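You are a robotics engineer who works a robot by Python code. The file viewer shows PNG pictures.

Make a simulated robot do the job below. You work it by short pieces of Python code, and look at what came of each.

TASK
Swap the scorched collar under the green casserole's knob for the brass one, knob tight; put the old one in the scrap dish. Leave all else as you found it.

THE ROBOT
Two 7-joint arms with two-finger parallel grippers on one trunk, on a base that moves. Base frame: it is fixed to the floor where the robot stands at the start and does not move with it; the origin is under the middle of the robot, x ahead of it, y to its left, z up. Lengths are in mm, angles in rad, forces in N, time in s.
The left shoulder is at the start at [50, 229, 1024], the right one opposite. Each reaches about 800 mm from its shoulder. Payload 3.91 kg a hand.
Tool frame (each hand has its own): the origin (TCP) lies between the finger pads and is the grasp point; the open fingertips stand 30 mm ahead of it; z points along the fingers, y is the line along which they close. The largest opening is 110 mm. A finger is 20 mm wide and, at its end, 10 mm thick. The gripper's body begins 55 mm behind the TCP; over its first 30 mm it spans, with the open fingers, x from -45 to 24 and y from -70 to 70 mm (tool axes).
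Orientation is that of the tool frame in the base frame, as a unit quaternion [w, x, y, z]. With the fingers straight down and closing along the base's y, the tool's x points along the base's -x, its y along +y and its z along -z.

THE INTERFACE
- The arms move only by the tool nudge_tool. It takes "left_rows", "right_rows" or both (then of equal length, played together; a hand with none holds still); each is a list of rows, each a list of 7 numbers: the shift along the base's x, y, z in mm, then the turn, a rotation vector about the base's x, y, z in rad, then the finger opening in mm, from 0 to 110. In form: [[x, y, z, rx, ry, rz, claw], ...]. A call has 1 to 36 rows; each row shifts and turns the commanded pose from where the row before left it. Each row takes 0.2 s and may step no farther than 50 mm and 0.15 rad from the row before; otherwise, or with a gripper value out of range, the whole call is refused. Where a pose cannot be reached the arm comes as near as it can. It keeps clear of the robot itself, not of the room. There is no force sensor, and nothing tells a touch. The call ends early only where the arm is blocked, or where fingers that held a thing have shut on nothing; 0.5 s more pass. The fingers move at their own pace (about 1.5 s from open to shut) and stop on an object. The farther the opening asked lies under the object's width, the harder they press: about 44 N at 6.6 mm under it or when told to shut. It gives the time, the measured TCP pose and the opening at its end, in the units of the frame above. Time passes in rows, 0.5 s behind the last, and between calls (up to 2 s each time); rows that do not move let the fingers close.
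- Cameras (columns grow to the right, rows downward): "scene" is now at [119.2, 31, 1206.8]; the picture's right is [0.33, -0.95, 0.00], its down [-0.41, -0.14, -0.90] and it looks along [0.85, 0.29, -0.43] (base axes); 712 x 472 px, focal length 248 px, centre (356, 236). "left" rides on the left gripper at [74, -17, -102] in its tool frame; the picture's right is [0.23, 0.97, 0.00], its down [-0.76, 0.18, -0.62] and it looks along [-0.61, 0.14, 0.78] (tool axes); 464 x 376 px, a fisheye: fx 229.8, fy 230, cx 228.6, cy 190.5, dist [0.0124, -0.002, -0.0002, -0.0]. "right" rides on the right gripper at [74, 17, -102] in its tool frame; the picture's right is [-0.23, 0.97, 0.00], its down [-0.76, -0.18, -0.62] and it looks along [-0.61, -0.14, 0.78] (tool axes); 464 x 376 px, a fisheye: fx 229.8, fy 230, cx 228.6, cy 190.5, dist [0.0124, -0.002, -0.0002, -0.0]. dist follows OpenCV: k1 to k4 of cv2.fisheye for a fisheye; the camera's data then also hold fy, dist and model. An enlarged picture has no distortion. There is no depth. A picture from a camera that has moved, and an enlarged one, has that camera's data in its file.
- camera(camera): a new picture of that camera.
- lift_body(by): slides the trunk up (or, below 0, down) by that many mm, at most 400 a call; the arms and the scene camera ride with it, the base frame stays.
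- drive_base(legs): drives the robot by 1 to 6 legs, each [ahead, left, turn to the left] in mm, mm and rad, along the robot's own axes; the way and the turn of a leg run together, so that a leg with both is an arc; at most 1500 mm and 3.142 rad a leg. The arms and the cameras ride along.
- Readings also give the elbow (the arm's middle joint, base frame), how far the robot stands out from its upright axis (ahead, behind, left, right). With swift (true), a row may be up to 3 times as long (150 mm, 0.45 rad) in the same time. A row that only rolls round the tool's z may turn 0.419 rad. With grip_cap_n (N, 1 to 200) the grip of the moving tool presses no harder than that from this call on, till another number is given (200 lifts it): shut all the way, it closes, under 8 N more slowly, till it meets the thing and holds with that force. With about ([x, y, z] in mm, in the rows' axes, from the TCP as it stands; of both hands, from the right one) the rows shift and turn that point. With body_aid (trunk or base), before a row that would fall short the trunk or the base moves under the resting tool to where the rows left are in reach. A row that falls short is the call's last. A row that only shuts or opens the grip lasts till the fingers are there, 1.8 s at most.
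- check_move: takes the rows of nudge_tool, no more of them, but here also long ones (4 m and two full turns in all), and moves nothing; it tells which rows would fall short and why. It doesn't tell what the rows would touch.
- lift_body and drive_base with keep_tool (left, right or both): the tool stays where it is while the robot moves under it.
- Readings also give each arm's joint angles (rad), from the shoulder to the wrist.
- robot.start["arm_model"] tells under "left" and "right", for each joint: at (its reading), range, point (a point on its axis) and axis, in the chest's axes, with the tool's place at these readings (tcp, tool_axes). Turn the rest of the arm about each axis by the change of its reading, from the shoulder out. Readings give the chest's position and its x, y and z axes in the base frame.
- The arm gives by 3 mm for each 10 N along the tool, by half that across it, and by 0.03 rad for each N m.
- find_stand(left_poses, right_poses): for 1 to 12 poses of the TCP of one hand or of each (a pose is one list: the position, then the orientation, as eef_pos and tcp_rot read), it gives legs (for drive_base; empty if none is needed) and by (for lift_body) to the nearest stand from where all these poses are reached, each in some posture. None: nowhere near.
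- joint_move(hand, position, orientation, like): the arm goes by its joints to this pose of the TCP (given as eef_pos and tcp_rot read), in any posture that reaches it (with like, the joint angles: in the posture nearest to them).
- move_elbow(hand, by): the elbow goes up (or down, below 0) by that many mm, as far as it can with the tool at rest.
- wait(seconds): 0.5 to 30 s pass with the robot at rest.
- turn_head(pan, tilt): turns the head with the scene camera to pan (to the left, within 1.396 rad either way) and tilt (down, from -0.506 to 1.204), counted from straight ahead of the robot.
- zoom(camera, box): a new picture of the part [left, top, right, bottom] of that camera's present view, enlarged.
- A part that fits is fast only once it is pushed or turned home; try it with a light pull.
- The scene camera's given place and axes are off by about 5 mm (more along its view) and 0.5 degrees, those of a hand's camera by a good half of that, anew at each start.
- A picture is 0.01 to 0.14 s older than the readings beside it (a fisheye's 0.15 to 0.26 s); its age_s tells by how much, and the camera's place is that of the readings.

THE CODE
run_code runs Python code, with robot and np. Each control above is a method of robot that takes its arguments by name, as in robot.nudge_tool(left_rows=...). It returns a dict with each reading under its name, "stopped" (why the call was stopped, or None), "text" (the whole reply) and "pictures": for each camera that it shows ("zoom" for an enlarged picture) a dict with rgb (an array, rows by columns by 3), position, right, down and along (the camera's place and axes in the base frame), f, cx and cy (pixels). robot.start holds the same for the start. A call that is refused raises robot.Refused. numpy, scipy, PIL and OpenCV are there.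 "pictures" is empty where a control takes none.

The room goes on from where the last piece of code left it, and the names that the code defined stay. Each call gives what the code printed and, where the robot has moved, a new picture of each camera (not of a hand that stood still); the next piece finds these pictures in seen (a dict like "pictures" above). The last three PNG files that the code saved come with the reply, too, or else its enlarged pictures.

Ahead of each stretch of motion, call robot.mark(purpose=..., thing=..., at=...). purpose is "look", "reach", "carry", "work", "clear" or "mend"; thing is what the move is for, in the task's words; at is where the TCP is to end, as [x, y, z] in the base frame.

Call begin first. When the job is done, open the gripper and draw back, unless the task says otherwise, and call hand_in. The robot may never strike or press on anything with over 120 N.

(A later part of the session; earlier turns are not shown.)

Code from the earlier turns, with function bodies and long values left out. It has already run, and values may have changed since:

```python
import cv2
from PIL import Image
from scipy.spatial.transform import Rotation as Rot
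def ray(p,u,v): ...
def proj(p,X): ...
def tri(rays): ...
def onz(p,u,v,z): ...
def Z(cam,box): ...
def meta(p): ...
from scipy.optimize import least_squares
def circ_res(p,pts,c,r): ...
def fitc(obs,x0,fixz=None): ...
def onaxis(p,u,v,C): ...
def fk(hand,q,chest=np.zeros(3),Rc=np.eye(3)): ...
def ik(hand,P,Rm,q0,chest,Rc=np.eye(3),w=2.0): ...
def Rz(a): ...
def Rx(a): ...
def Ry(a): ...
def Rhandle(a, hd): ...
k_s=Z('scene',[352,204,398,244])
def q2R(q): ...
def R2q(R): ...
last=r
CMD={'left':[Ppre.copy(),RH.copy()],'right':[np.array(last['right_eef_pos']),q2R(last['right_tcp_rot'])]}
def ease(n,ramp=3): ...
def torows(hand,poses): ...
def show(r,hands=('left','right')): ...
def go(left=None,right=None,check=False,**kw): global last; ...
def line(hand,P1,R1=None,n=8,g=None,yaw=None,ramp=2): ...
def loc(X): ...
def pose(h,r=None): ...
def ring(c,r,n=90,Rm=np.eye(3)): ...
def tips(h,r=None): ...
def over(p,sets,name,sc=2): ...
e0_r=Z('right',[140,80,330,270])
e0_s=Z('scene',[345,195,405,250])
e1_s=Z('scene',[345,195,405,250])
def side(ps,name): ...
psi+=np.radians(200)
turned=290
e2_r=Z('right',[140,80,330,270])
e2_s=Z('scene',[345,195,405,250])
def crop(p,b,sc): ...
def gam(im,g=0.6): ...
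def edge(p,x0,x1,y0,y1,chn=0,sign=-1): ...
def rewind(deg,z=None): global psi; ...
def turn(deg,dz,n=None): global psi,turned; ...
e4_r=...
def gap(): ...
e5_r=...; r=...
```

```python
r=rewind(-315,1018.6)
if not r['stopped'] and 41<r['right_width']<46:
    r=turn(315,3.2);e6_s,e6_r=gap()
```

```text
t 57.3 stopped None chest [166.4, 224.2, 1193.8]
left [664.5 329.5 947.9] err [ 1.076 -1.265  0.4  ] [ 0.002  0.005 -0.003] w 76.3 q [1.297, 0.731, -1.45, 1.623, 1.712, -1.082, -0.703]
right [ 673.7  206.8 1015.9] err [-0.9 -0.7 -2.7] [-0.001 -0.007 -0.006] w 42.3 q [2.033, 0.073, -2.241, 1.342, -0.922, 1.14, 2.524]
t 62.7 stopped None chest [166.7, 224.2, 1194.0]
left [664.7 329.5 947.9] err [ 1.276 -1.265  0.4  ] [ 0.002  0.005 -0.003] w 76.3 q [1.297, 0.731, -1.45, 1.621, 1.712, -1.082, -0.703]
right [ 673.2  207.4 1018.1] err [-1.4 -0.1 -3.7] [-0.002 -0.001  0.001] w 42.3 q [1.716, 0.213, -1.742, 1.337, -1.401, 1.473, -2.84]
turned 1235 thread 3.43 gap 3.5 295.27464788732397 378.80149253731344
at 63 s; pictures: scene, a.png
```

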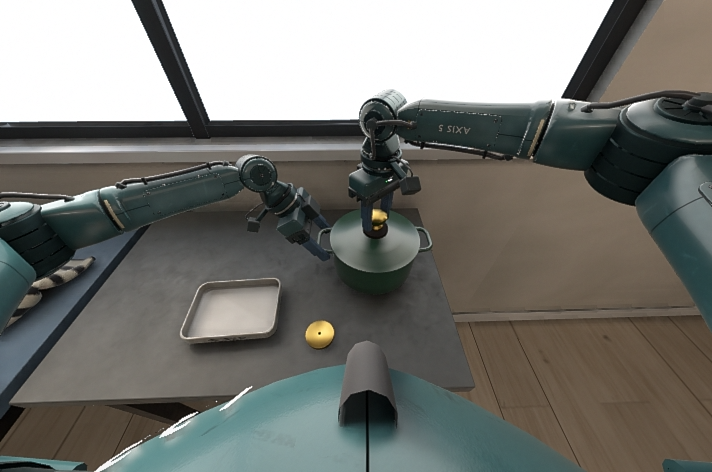

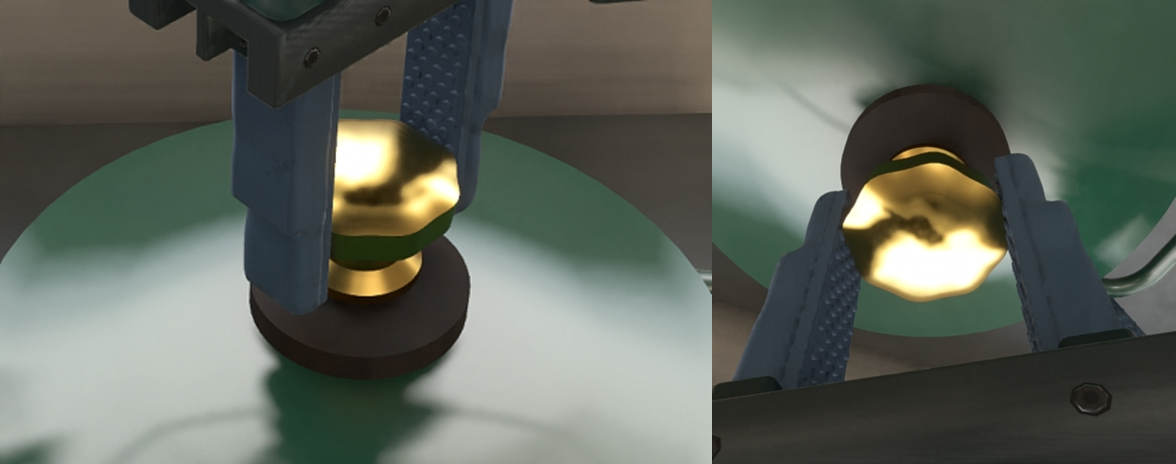

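```python
r=rewind(-315,1019.4)
if not r['stopped'] and 41<r['right_width']<46:
    r=turn(315,3.0);e7_s,e7_r=gap()
```

```text
t 67.7 stopped None chest [166.3, 224.2, 1194.0]
left [664.7 329.5 947.9] err [ 1.276 -1.265  0.4  ] [ 0.002  0.005 -0.003] w 76.3 q [1.297, 0.731, -1.45, 1.621, 1.712, -1.084, -0.705]
right [ 672.4  207.  1016.5] err [-2.2 -0.5 -2.9] [-0.004  0.001 -0.003] w 42.3 q [2.03, 0.077, -2.236, 1.34, -0.923, 1.147, 2.519]
t 73.1 stopped None chest [167.2, 224.7, 1194.3]
left [664.7 329.5 947.9] err [ 1.276 -1.265  0.4  ] [ 0.002  0.005 -0.003] w 76.3 q [1.295, 0.73, -1.45, 1.62, 1.712, -1.082, -0.705]
right [ 673.2  207.9 1021. ] err [-1.4  0.4 -1.4] [-0.002  0.004 -0.002] w 42.3 q [1.714, 0.213, -1.731, 1.33, -1.4, 1.484, -2.843]
turned 1550 thread 4.31 gap 6.34 287.8949016100179 379.5763636363636
at 73 s; pictures: scene, a.png
```

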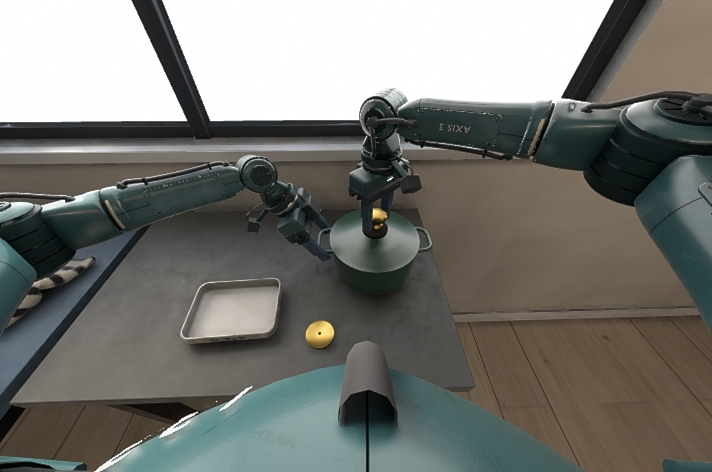

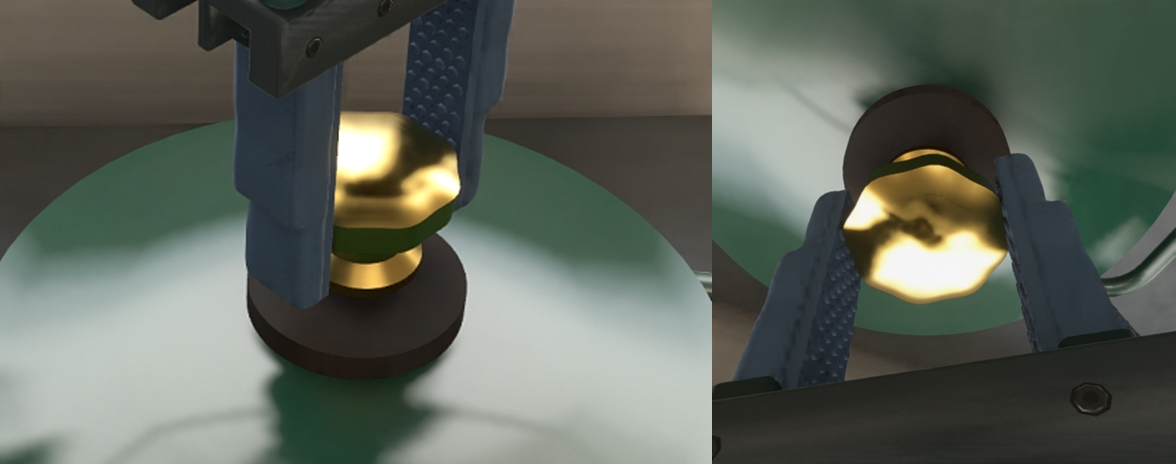

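```python
KN=[CMD['right'][0].copy(),CMD['right'][1].copy()];rKN=last
robot.mark(purpose='carry',thing="green casserole's knob (lift off and hold aside)",at=[730,10,1075])
r=go(right=line('right',KN[0]+[0,0,26],n=6,ramp=3))
f_s=Z('scene',[345,190,405,245]);f_r=Z('right',[170,70,290,190])
```

```text
t 74.6 stopped None chest [167.2, 224.5, 1194.3]
left [664.7 329.5 947.9] err [ 1.276 -1.265  0.4  ] [ 0.002  0.005 -0.003] w 76.3 q [1.295, 0.731, -1.45, 1.62, 1.712, -1.082, -0.705]
right [ 674.1  208.2 1047.4] err [-0.5  0.7 -1. ] [-0.001  0.006 -0.004] w 42.2 q [1.752, 0.209, -1.703, 1.312, -1.37, 1.531, -2.85]
at 75 s; pictures: scene, right, 078_zoom.png, 079_zoom.png
```

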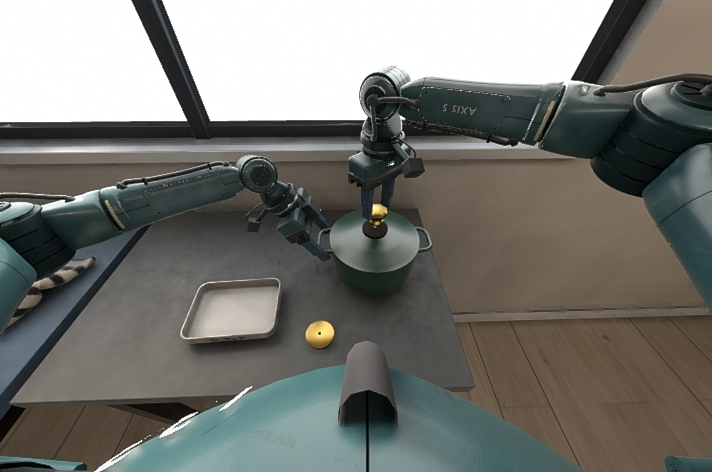

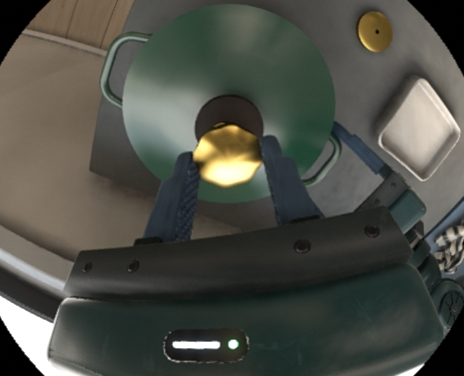

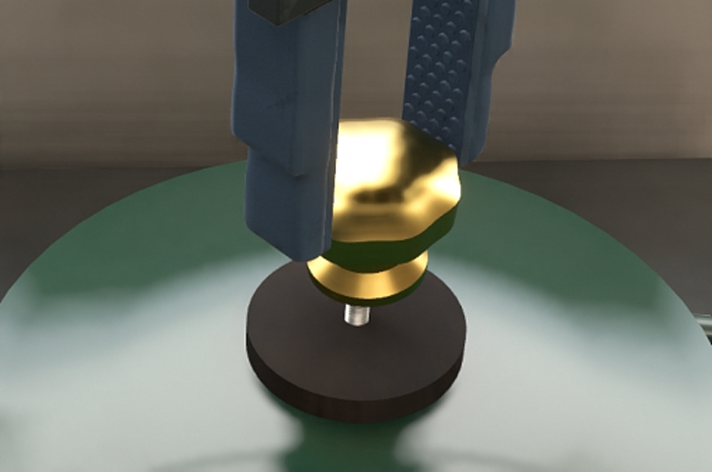

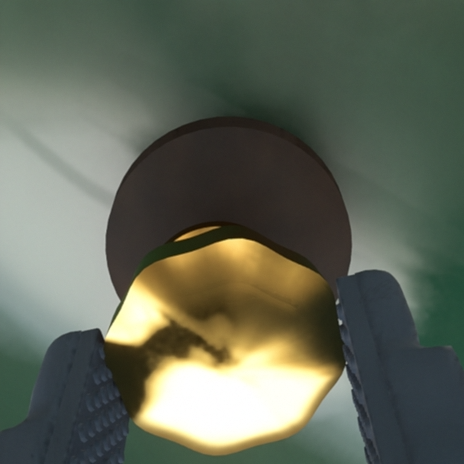

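```python
g_s=Z('scene',[345,195,405,250]);g_r=Z('right',[140,80,330,270]);g2=Z('scene',[362,200,394,236])
side([e7_s,g_s],'a.png');side([e7_r,g_r],'b.png');Image.fromarray(gam(crop(g2,(150,0,560,472),2),.75)).save('c.png')
```

```text
at 75 s; pictures: a.png, b.png, c.png
```

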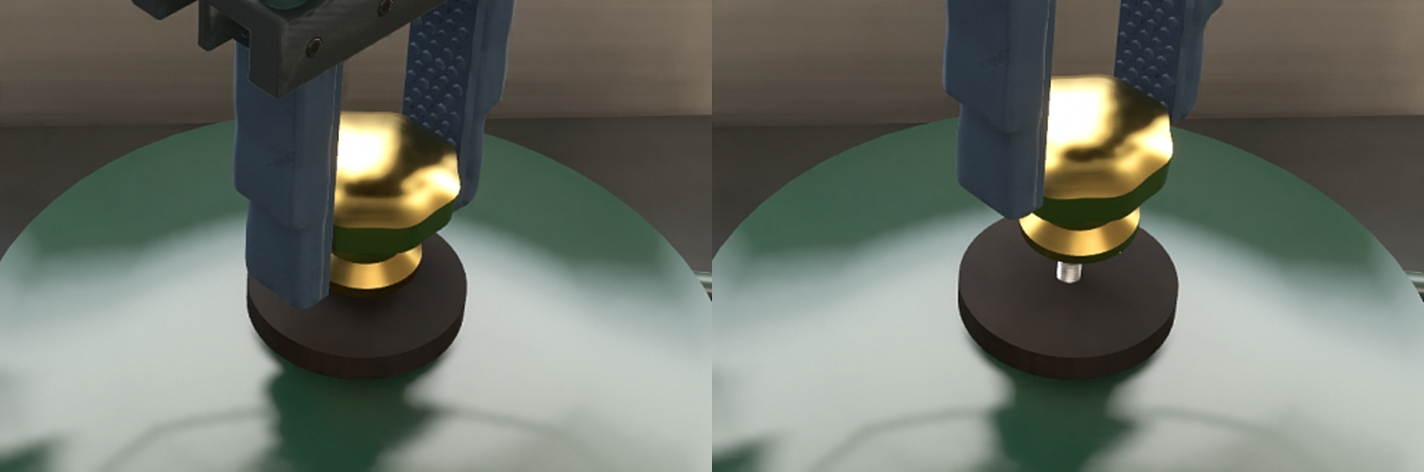

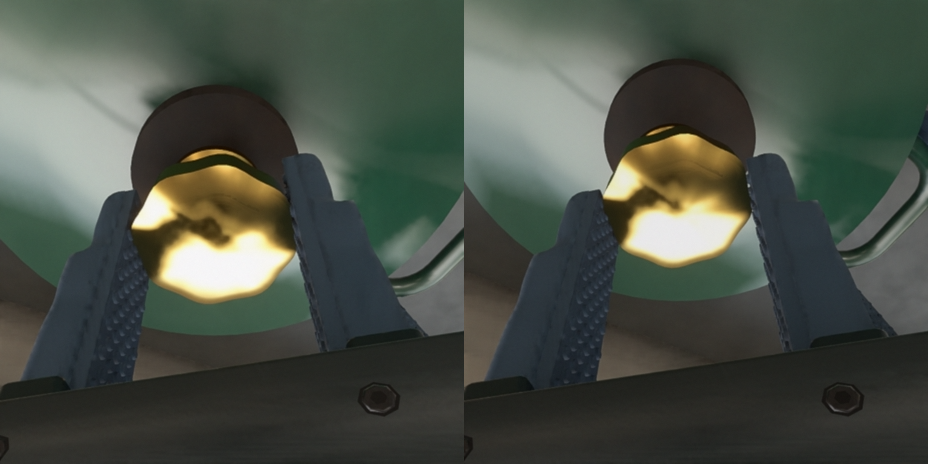

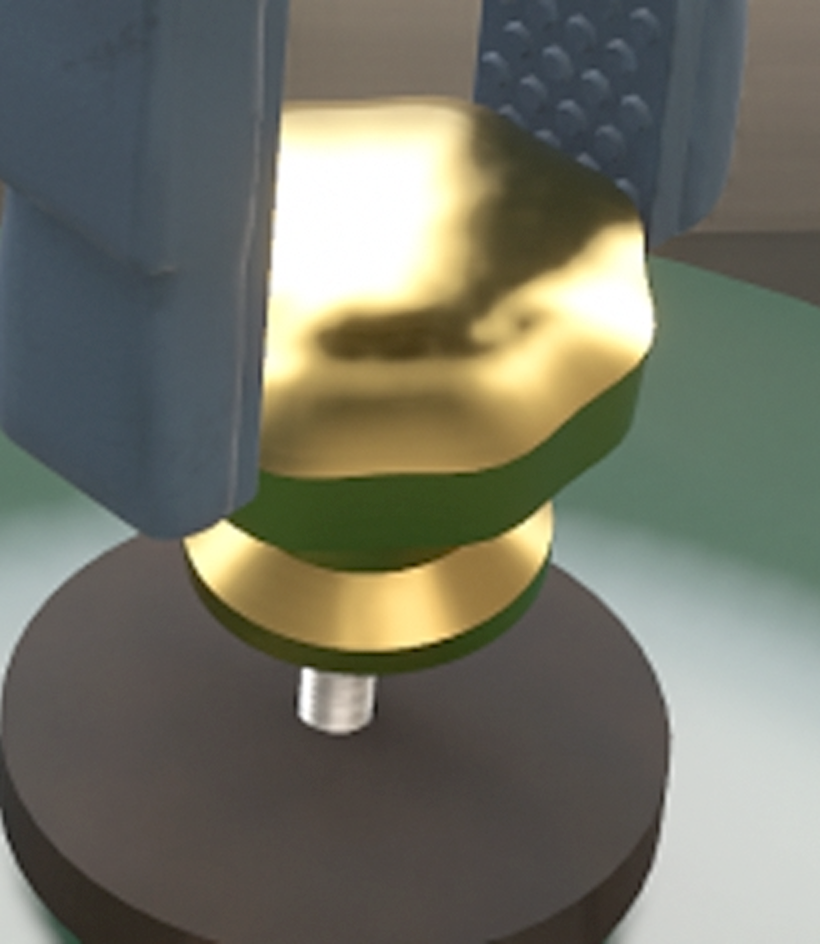

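```python
h_r=Z('right',[180,105,276,201])
def grid(p,box,sc,name,step=20,g=.8):
    im=gam(crop(p,box,sc),g).copy()
    for x in range((box[0]//step+1)*step,box[2],step):
        X=int((x+.5-box[0])*sc);cv2.line(im,(X,0),(X,8),(255,0,0),1);cv2.putText(im,str(x),(X-12,20),0,.38,(255,0,0),1)
    for y in range((box[1]//step+1)*step,box[3],step):
        Y=int((y+.5-box[1])*sc);cv2.line(im,(0,Y),(8,Y),(255,0,0),1);cv2.putText(im,str(y),(10,Y+4),0,.38,(255,0,0),1)
    Image.fromarray(im).save(name)
grid(h_r,(0,0,464,464),2,'a.png');grid(e7_r,(110,120,320,330),4,'b.png');grid(e7_s,(240,90,480,390),3,'c.png')
```

```text
at 75 s; pictures: a.png, b.png, c.png
```

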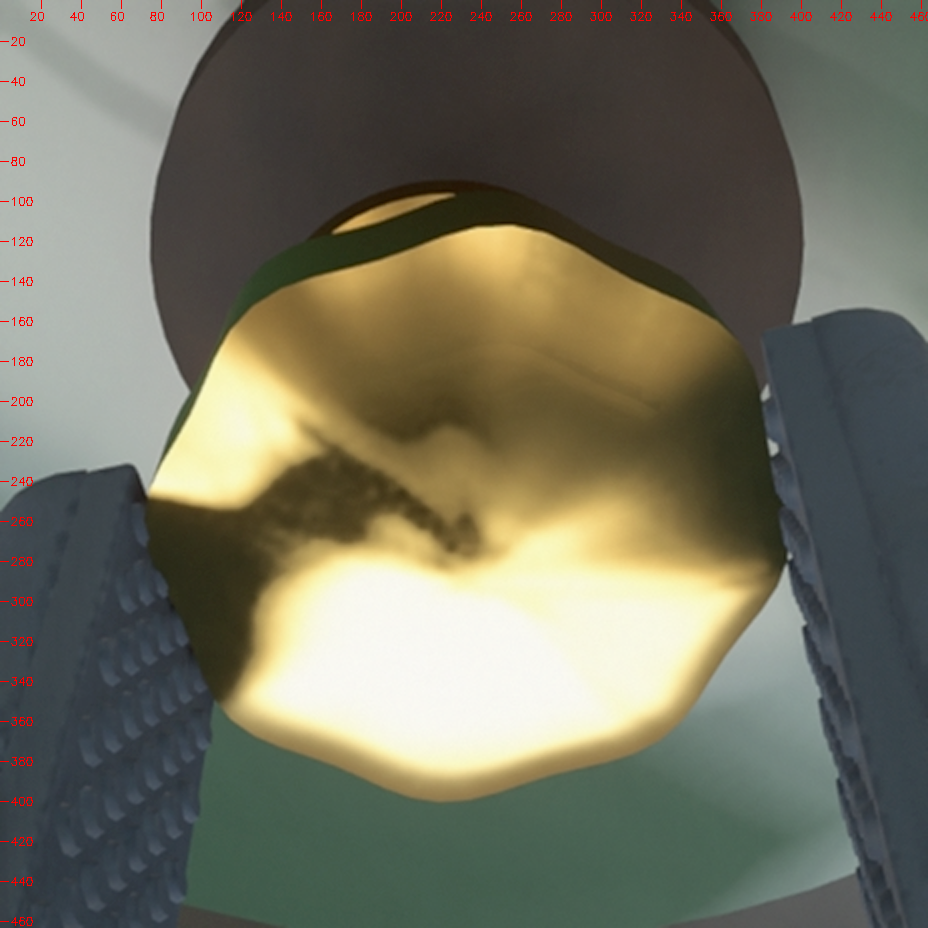

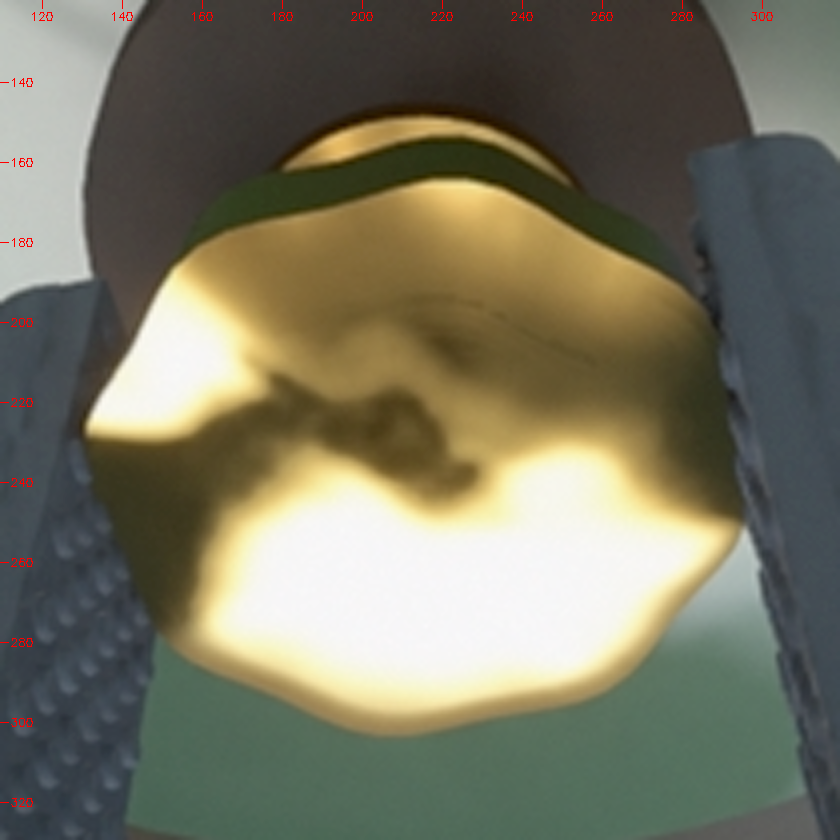

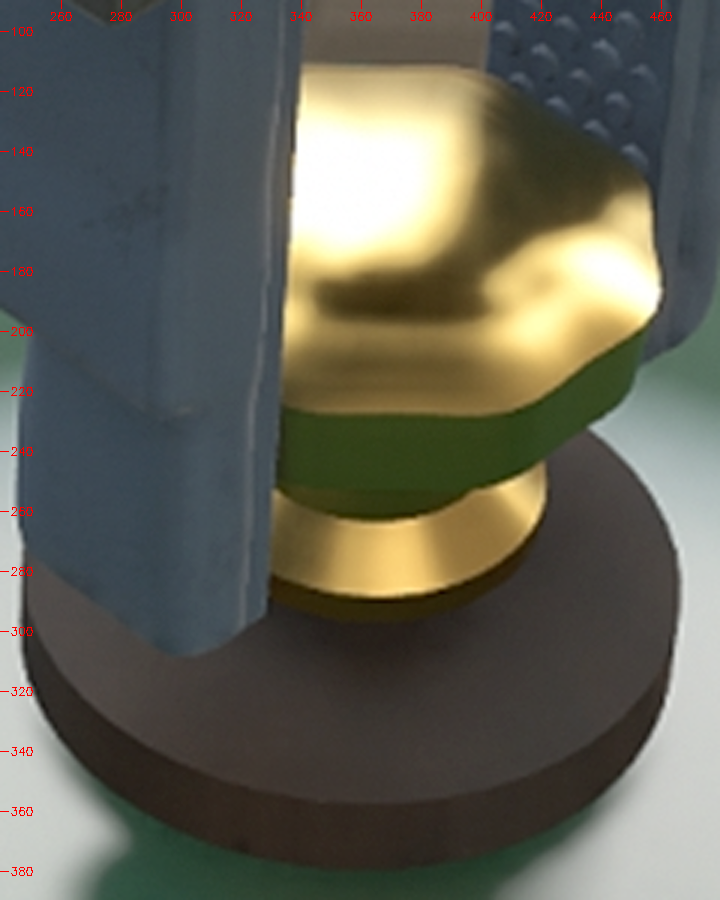

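```python
from scipy.ndimage import map_coordinates,gaussian_filter
def snap(p,uv,nrm,L,minc=0.02):
    if '_g' not in p: p['_g']=gaussian_filter(p['rgb'].astype(float)/255,(0.8,0.8,0))**.7
    s=np.arange(-L,L+.01,.25);Q=uv[:,None,:]+s[None,:,None]*nrm[:,None,:]
    I=np.stack([map_coordinates(p['_g'][...,c],[Q[...,1],Q[...,0]],order=1,mode='nearest') for c in range(3)],-1)
    G=np.linalg.norm(I[:,4:]-I[:,:-4],axis=-1);sm=s[2:-2]
    G=G*np.exp(-.5*(sm/L)**2);i=G.argmax(1)
    ok=(G.max(1)>minc)&(i>0)&(i<len(sm)-1)
    return uv+sm[i][:,None]*nrm,ok
def edgefit(model,x0,Ls=(8,5,3,3),prior=None,minc=.02):
    # model(x)-> list of (picture, Nx3 curve)
    x=np.array(x0,float)
    for L in Ls:
        T=[]
        for p,X in model(x):
            uv=proj(p,X);t=np.gradient(uv,axis=0);t/=np.linalg.norm(t,axis=1)[:,None];n=np.stack([-t[:,1],t[:,0]],1)
            q,ok=snap(p,uv,n,L,minc);T.append((q,n,ok,np.linalg.norm(X.mean(0)-p['position'])/p['f']))
        def f(x):
            o=[(((proj(p,X)-q)*n).sum(1)*sc)[ok] for (p,X),(q,n,ok,sc) in zip(model(x),T)]
            if prior is not None:o.append(prior(x))
            return np.concatenate(o)
        s=least_squares(f,x,loss='soft_l1',f_scale=.1,x_scale='jac');x=s.x
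    return x,float(np.median(abs(s.fun)))
def arc(r,z,a0,a1,n=60,lob=0,ph=0):
    th=np.radians(np.linspace(a0,a1,n));rr=r+lob*np.cos(8*(th-ph));return np.stack([rr*np.cos(th),rr*np.sin(th),0*th+z],1)
def m0(x):
    c=np.array([x[0],x[1],1001.]);r0,a,ph,h,rf,hf,rn,hn=x[2:]
    return [(k_s,c+arc(r0,0,0,360,200,a,ph)),(k_s,c+arc(r0,-h,125,235,60,a,ph)),(k_s,c+arc(rf,-hf,100,260)),(k_s,c+arc(rn,-hn,135,225))]
KM,e=edgefit(m0,[673,207.3,22.2,.55,.065,8,15,27.5,10.5,22]);print(KM,e)
over(k_s,[X for _,X in m0(KM)],'a.png')
r0,la,_,kh,rf,hf,rn,hn=KM[2:]
def mk(ps,pr,off=np.zeros(3),free=True):
    def m(x):
        Rk=Rot.from_rotvec([x[4],x[5],0]).as_matrix();c=x[:3];ph=x[3];o=x[6:9]
        W=lambda X:c+X@Rk.T
        out=[(ps,W(arc(r0,0,165,365,120,la,ph))),(ps,W(arc(r0,-kh,170,235,40,la,ph))),(ps,W(arc(rf,-hf,150,260))),(ps,W(arc(rn,-hn,150,215,30)))]
        out+=[(pr,o+W(arc(r0,0,155,285,80,la,ph))),(pr,o+W(arc(r0,0,-15,105,80,la,ph))),(pr,o+W(arc(r0,-kh,180,260,50,la,ph))),(pr,o+W(arc(rf,-hf,220,250,30)))]
        return out
    return m
pri=lambda x:0.2*x[6:9]
xa,e=edgefit(mk(e7_s,e7_r),[674,207.5,1007.5,.41,0,0,1.5,1.5,0],Ls=(8,6,4,3,2),prior=pri);print(xa,e)
xb,e=edgefit(mk(g_s,g_r),[*(xa[:3]+[0,-1.5,11]),*xa[3:]],Ls=(8,6,4,3,2),prior=lambda x:0.2*(x[6:9]-xa[6:9]));print(xb,e)
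over(g_s,[X for p,X in mk(g_s,g_r)(xb) if p is g_s],'b.png');over(g_r,[X for p,X in mk(g_s,g_r)(xb) if p is g_r],'c.png')
AXR=np.array([[-0.227,-0.762,-0.606],[0.974,-0.178,-0.141],[0,-0.622,0.783]]);AXL=np.array([[0.227,-0.762,-0.606],[0.974,0.178,0.141],[0,-0.622,0.783]])
def intool(p,X,h):
    c=np.array([p[k] for k in('right','down','along')])@(np.array(X)-p['position'])
    return (AXR@c+[74,17,-102]) if h=='right' else (AXL@c+[74,-17,-102])
print(intool(e7_r,xa[:3]+xa[6:9],'right'),intool(g_r,xb[:3]+xb[6:9],'right'))
```

```text
[673.249 207.661  22.038   0.593   0.085   7.851  15.048  26.151  10.546
  21.885] 0.04452432013893903
[ 672.636  207.382 1007.756    0.429    0.004    0.004    2.788    0.393
    1.427] 0.06377628969243236
[ 675.166  207.853 1015.891    0.456   -0.05    -0.052    0.605    0.378
    3.095] 0.061057120809154125
[-1.08  -0.413 11.27 ] [-0.728 -0.516 29.596]
at 75 s; pictures: a.png, b.png, c.png
```

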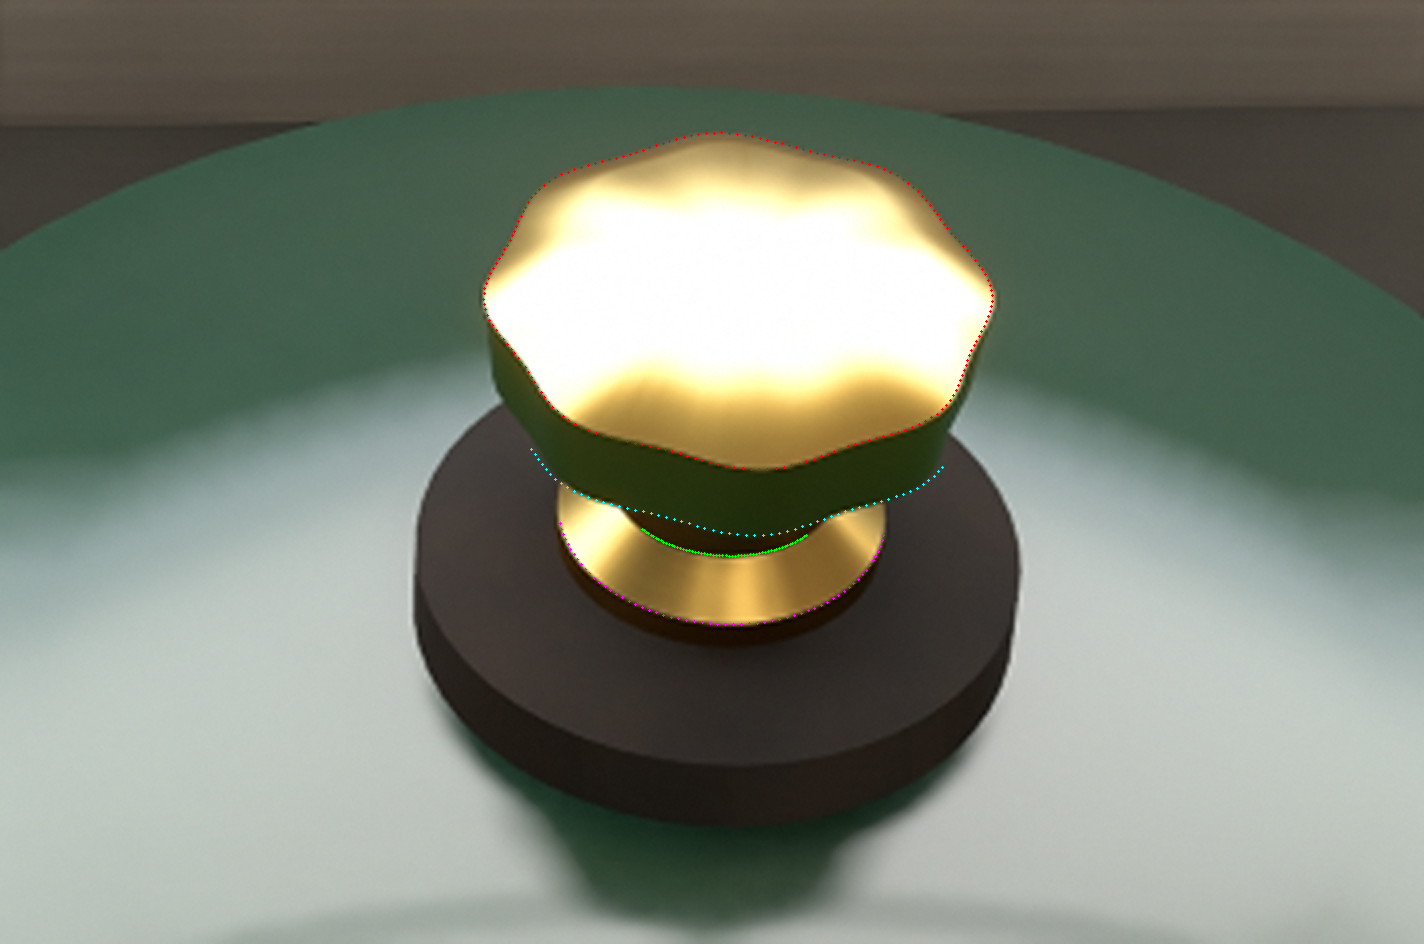

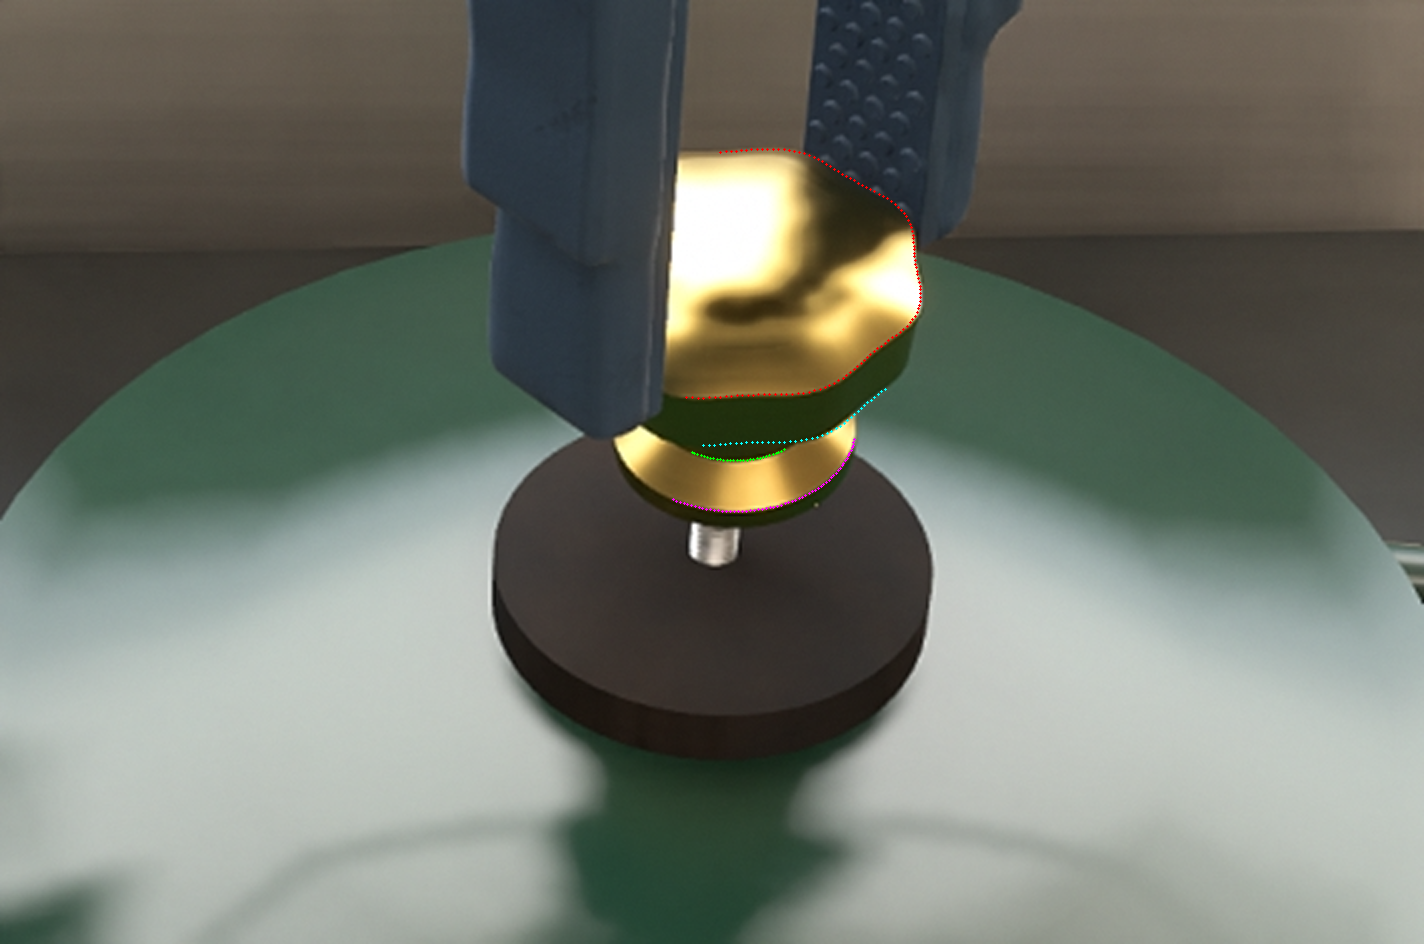

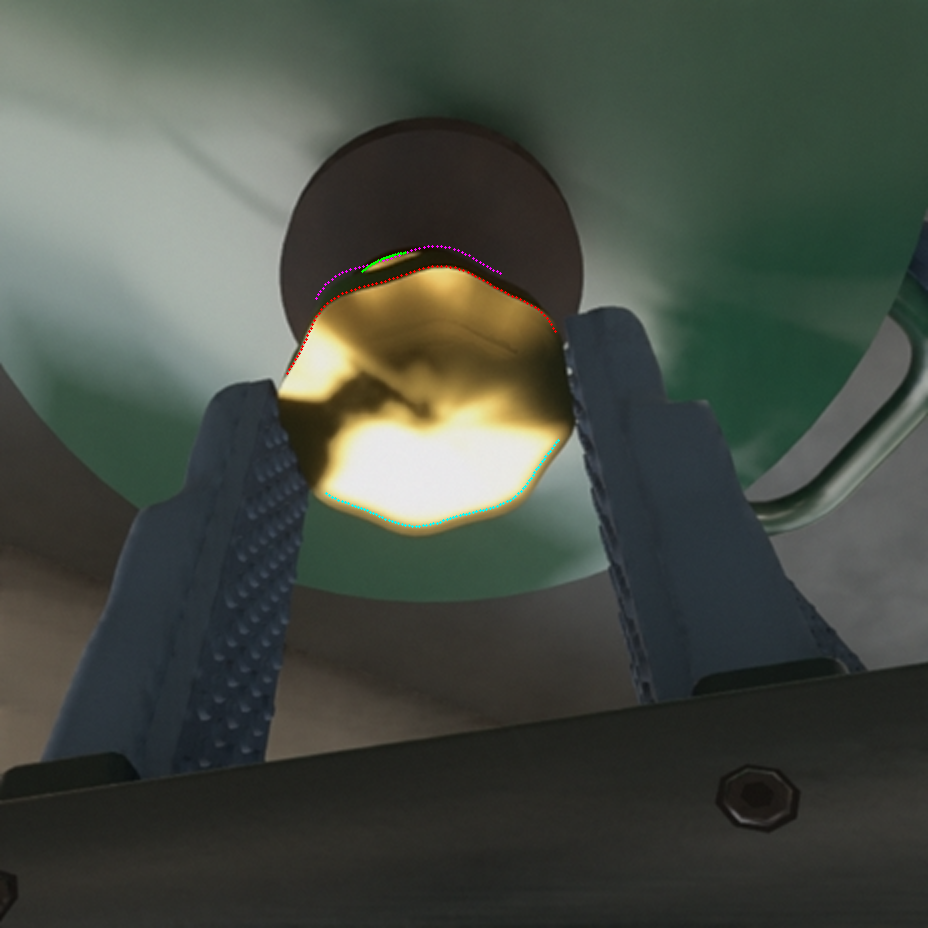

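```python
def chroma(p):
    q=dict(p);im=gaussian_filter(p['rgb'].astype(float),(0.8,0.8,0));c=(im[...,0]-im[...,1])/(im[...,0]+im[...,1]+10)
    q['_g']=np.stack([4*c]*3,-1);return q
def mk2(ps,pr):
    pc=chroma(pr)
    def m(x):
        Rk=Rot.from_rotvec([x[4],x[5],0]).as_matrix();c=x[:3];ph=x[3];o=x[6:9]
        W=lambda X:c+X@Rk.T
        out=[(ps,W(arc(r0,0,165,365,120,la,ph))),(ps,W(arc(r0,-kh,170,235,40,la,ph))),(ps,W(arc(rf,-hf,150,260))),(ps,W(arc(rn,-hn,150,215,30)))]
        out+=[(pr,o+W(arc(r0,0,155,300,80,la,ph))),(pc,o+W(arc(r0,0,-15,95,80,la,ph))),(pr,o+W(arc(r0,-kh,180,260,50,la,ph))),(pr,o+W(arc(rf,-hf,220,250,30)))]
        return out
    return m
xa,e=edgefit(mk2(e7_s,e7_r),xa,Ls=(6,4,3,2),prior=pri);print(xa,e)
xb,e=edgefit(mk2(g_s,g_r),xb,Ls=(8,6,4,3,2),prior=lambda x:0.2*(x[6:9]-xa[6:9]));print(xb,e)
xc,e=edgefit(mk2(g2,h_r),xb,Ls=(8,6,4,3),prior=lambda x:0.2*(x[6:9]-xa[6:9]));print(xc,e)
print(intool(e7_r,xa[:3]+xa[6:9],'right'),intool(g_r,xb[:3]+xb[6:9],'right'),intool(h_r,xc[:3]+xc[6:9],'right'))
over(h_r,[X for p,X in mk2(g2,h_r)(xc) if p is not g2],'a.png');over(g2,[X for p,X in mk2(g2,h_r)(xc) if p is g2],'b.png')
```

```text
[ 672.894  207.365 1007.508    0.432    0.002   -0.       0.684   -0.811
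    6.774] 0.058431324502900055
[ 675.144  207.878 1015.893    0.45    -0.053   -0.055   -1.17    -0.711
    8.646] 0.05810046656798519
[ 674.463  207.922 1016.457    0.456   -0.052   -0.055   -0.312   -0.533
    7.556] 0.04002436363059411
[1.106 0.066 6.181] [ 1.315  0.056 24.055] [ 1.03   0.083 24.579]
at 75 s; pictures: a.png, b.png
```

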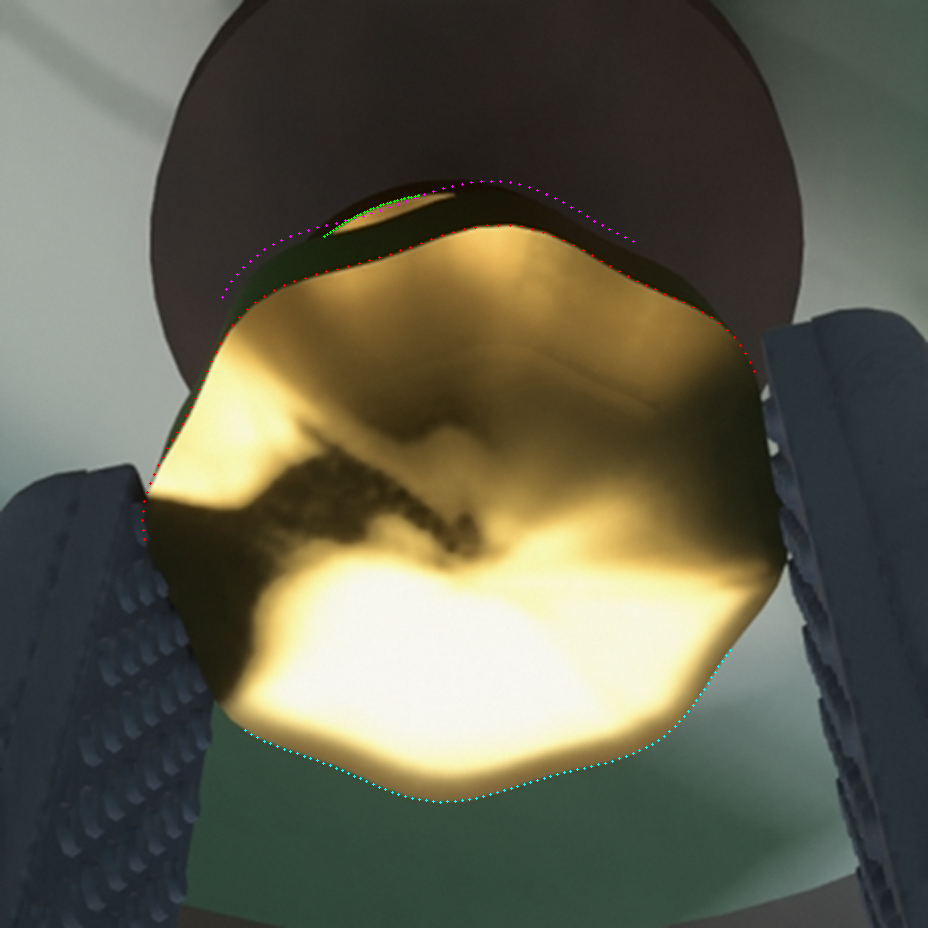

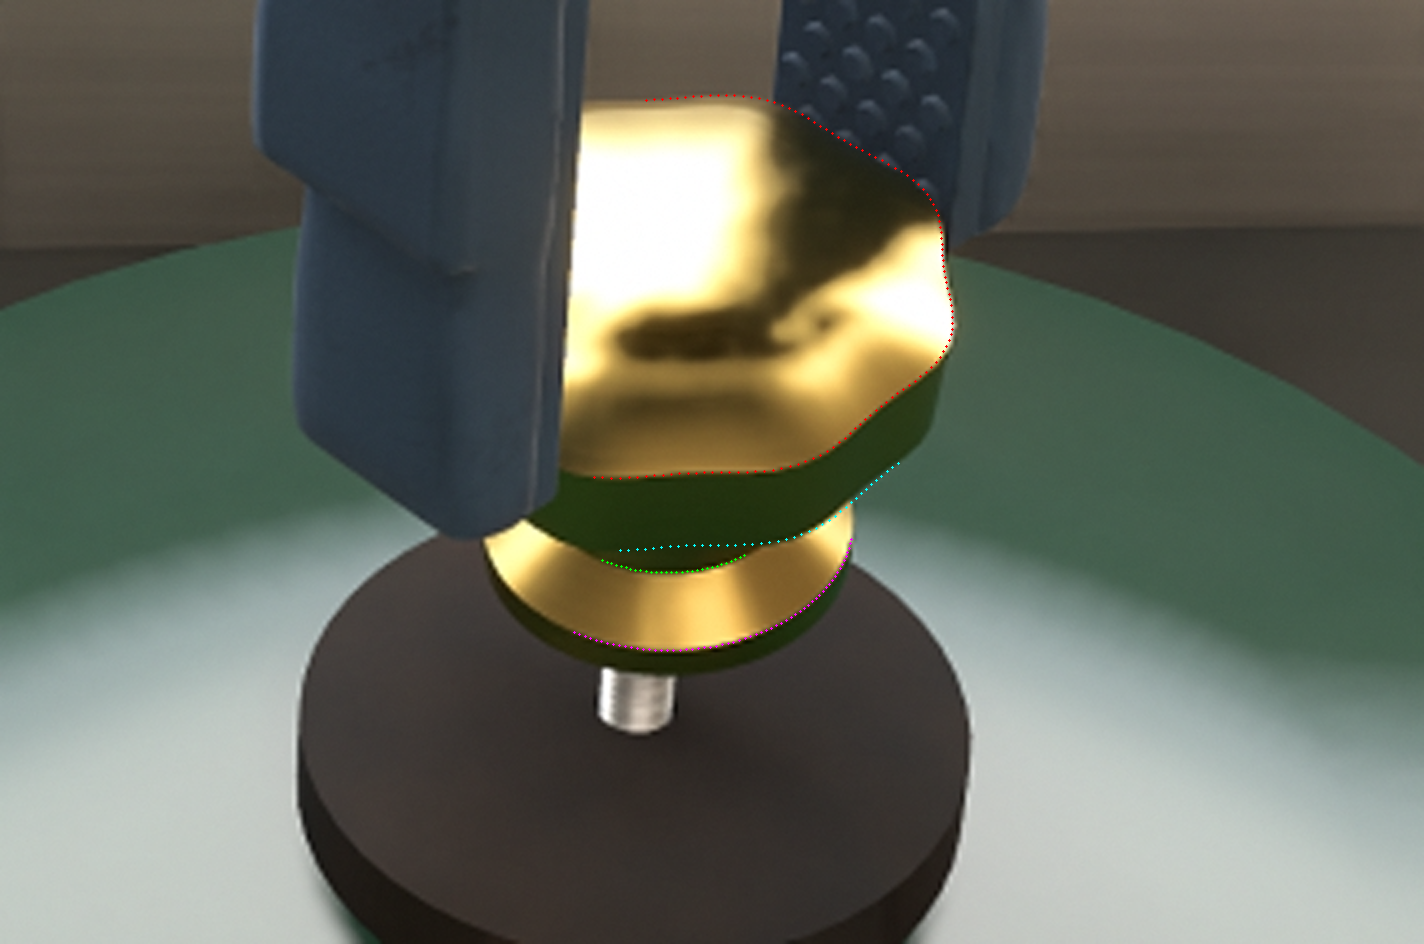

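```python
def toolpic(p,h):
    q=dict(p);A=AXR if h=='right' else AXL
    U,_,Vt=np.linalg.svd(A);A=U@Vt
    q['position']=np.array([74,17 if h=='right' else -17,-102.]);q['right'],q['down'],q['along']=A.T;return q
FL=np.diag([1.,-1,-1])
for nm,p,zc,x0 in [('e0',e0_r,1016,6),('e2',e2_r,1017.5,6),('e4',e4_r,1019.3,6),('e5',e5_r,1020.5,6),('e6',e6_r,1021.8,7),('e7',e7_r,1022.4,6),('g',g_r,1048.4,24)]:
    t=toolpic(p,'right');tc=chroma(t)
    def m(x): return [(t,x[:3]+arc(r0,0,-65,65,80,la,x[3])),(tc,x[:3]+arc(r0,0,130,230,80,la,x[3]))]
    x,e=edgefit(m,[1.1,0,x0,np.radians(22.5)],Ls=(5,3,2))
    def m2(x): return [(t,x[:3]+arc(28.1,8,-60,60,80)),(t,x[:3]+arc(101.5,27.5,165,195,40))]
    y,e2=edgefit(m2,[1.1,0,36+zc-1016-(1.5 if nm in('e4','e5','e6') else 0)],Ls=(8,5,3,2))
    print(nm,x,round(e,2),'collar',y,round(e2,2),'height-cmd',round(y[2]-zc+1016,2))
print(np.abs(g_s['rgb'][:, :200].astype(int)-e7_s['rgb'][:, :200]).mean(), edge(g_s,100,110,150,190,0),edge(e7_s,100,110,150,190,0),edge(e0_s,100,110,150,190,0), edge(g_s,600,610,150,190,0),edge(e7_s,600,610,150,190,0),edge(e0_s,600,610,150,190,0))
g3=Z('scene',[368,218,384,232]);Image.fromarray(gam(g3['rgb'],.7)).resize((1424,944),Image.BICUBIC).save('a.png')
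```

```text
e0 [0.448 0.16  7.301 0.367] 0.06 collar [-0.052  0.054 39.338] 0.08 height-cmd 39.34
e2 [0.701 0.037 6.779 0.37 ] 0.0 collar [ 0.023  0.058 39.444] 0.08 height-cmd 37.94
e4 [0.526 0.004 6.337 0.374] 0.03 collar [-0.028 -0.181 40.243] 0.0 height-cmd 36.94
e5 [0.64  0.001 6.603 0.371] 0.0 collar [ 0.128  0.03  41.466] 0.01 height-cmd 36.97
e6 [1.617 0.004 6.348 0.365] 0.06 collar [ 1.058  0.116 41.953] 0.07 height-cmd 36.15
e7 [1.275 0.076 5.863 0.364] 0.03 collar [ 0.196  0.23  44.042] 0.01 height-cmd 37.64
g [ 1.554  0.532 23.633  0.315] 0.06 collar [ 1.32   0.636 68.859] 0.09 height-cmd 36.46
1.657348163841808 168.64285714285714 169.07142857142856 162.5 185.22727272727272 184.45652173913044 187.53030303030303
at 75 s; pictures: a.png
```

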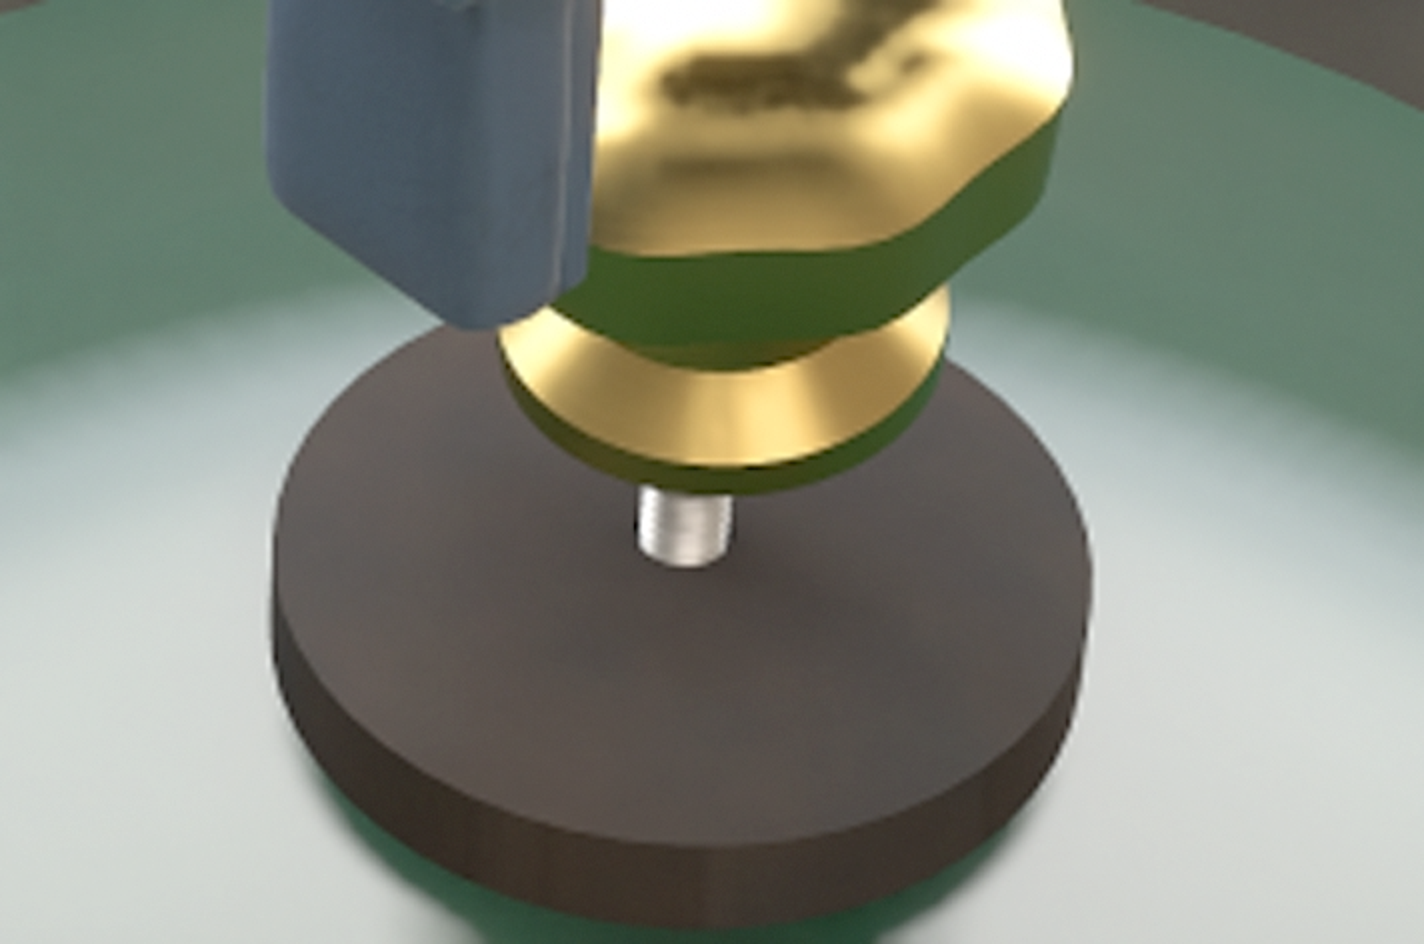

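```python
r=go(right=line('right',CMD['right'][0]+[0,0,4],n=4,ramp=1))
i_s=Z('scene',[345,195,405,250]);i_r=Z('right',[140,80,330,270])
side([g_s,i_s],'a.png');side([g_r,i_r],'b.png')
def knobtool(p,z0):
    t=toolpic(p,'right');tc=chroma(t)
    def m(x): return [(t,x[:3]+arc(r0,0,-65,65,80,la,x[3])),(tc,x[:3]+arc(r0,0,130,230,80,la,x[3]))]
    return edgefit(m,[1.1,0,z0,np.radians(20)],Ls=(5,3,2))
print(knobtool(g_r,24),knobtool(i_r,24))
```

```text
t 75.6 stopped None chest [167.2, 224.5, 1194.3]
left [664.7 329.5 947.9] err [ 1.276 -1.265  0.4  ] [ 0.002  0.005 -0.003] w 76.3 q [1.295, 0.731, -1.45, 1.62, 1.712, -1.082, -0.705]
right [ 674.6  207.7 1051.8] err [ 0.   0.2 -0.6] [-0.001  0.006 -0.004] w 42.2 q [1.758, 0.213, -1.7, 1.318, -1.367, 1.536, -2.85]
(array([ 1.538,  0.533, 23.674,  0.314]), 0.05875699881209837) (array([ 1.516,  0.508, 23.689,  0.313]), 0.0649397478616834)
at 76 s; pictures: scene, right, a.png, b.png
```

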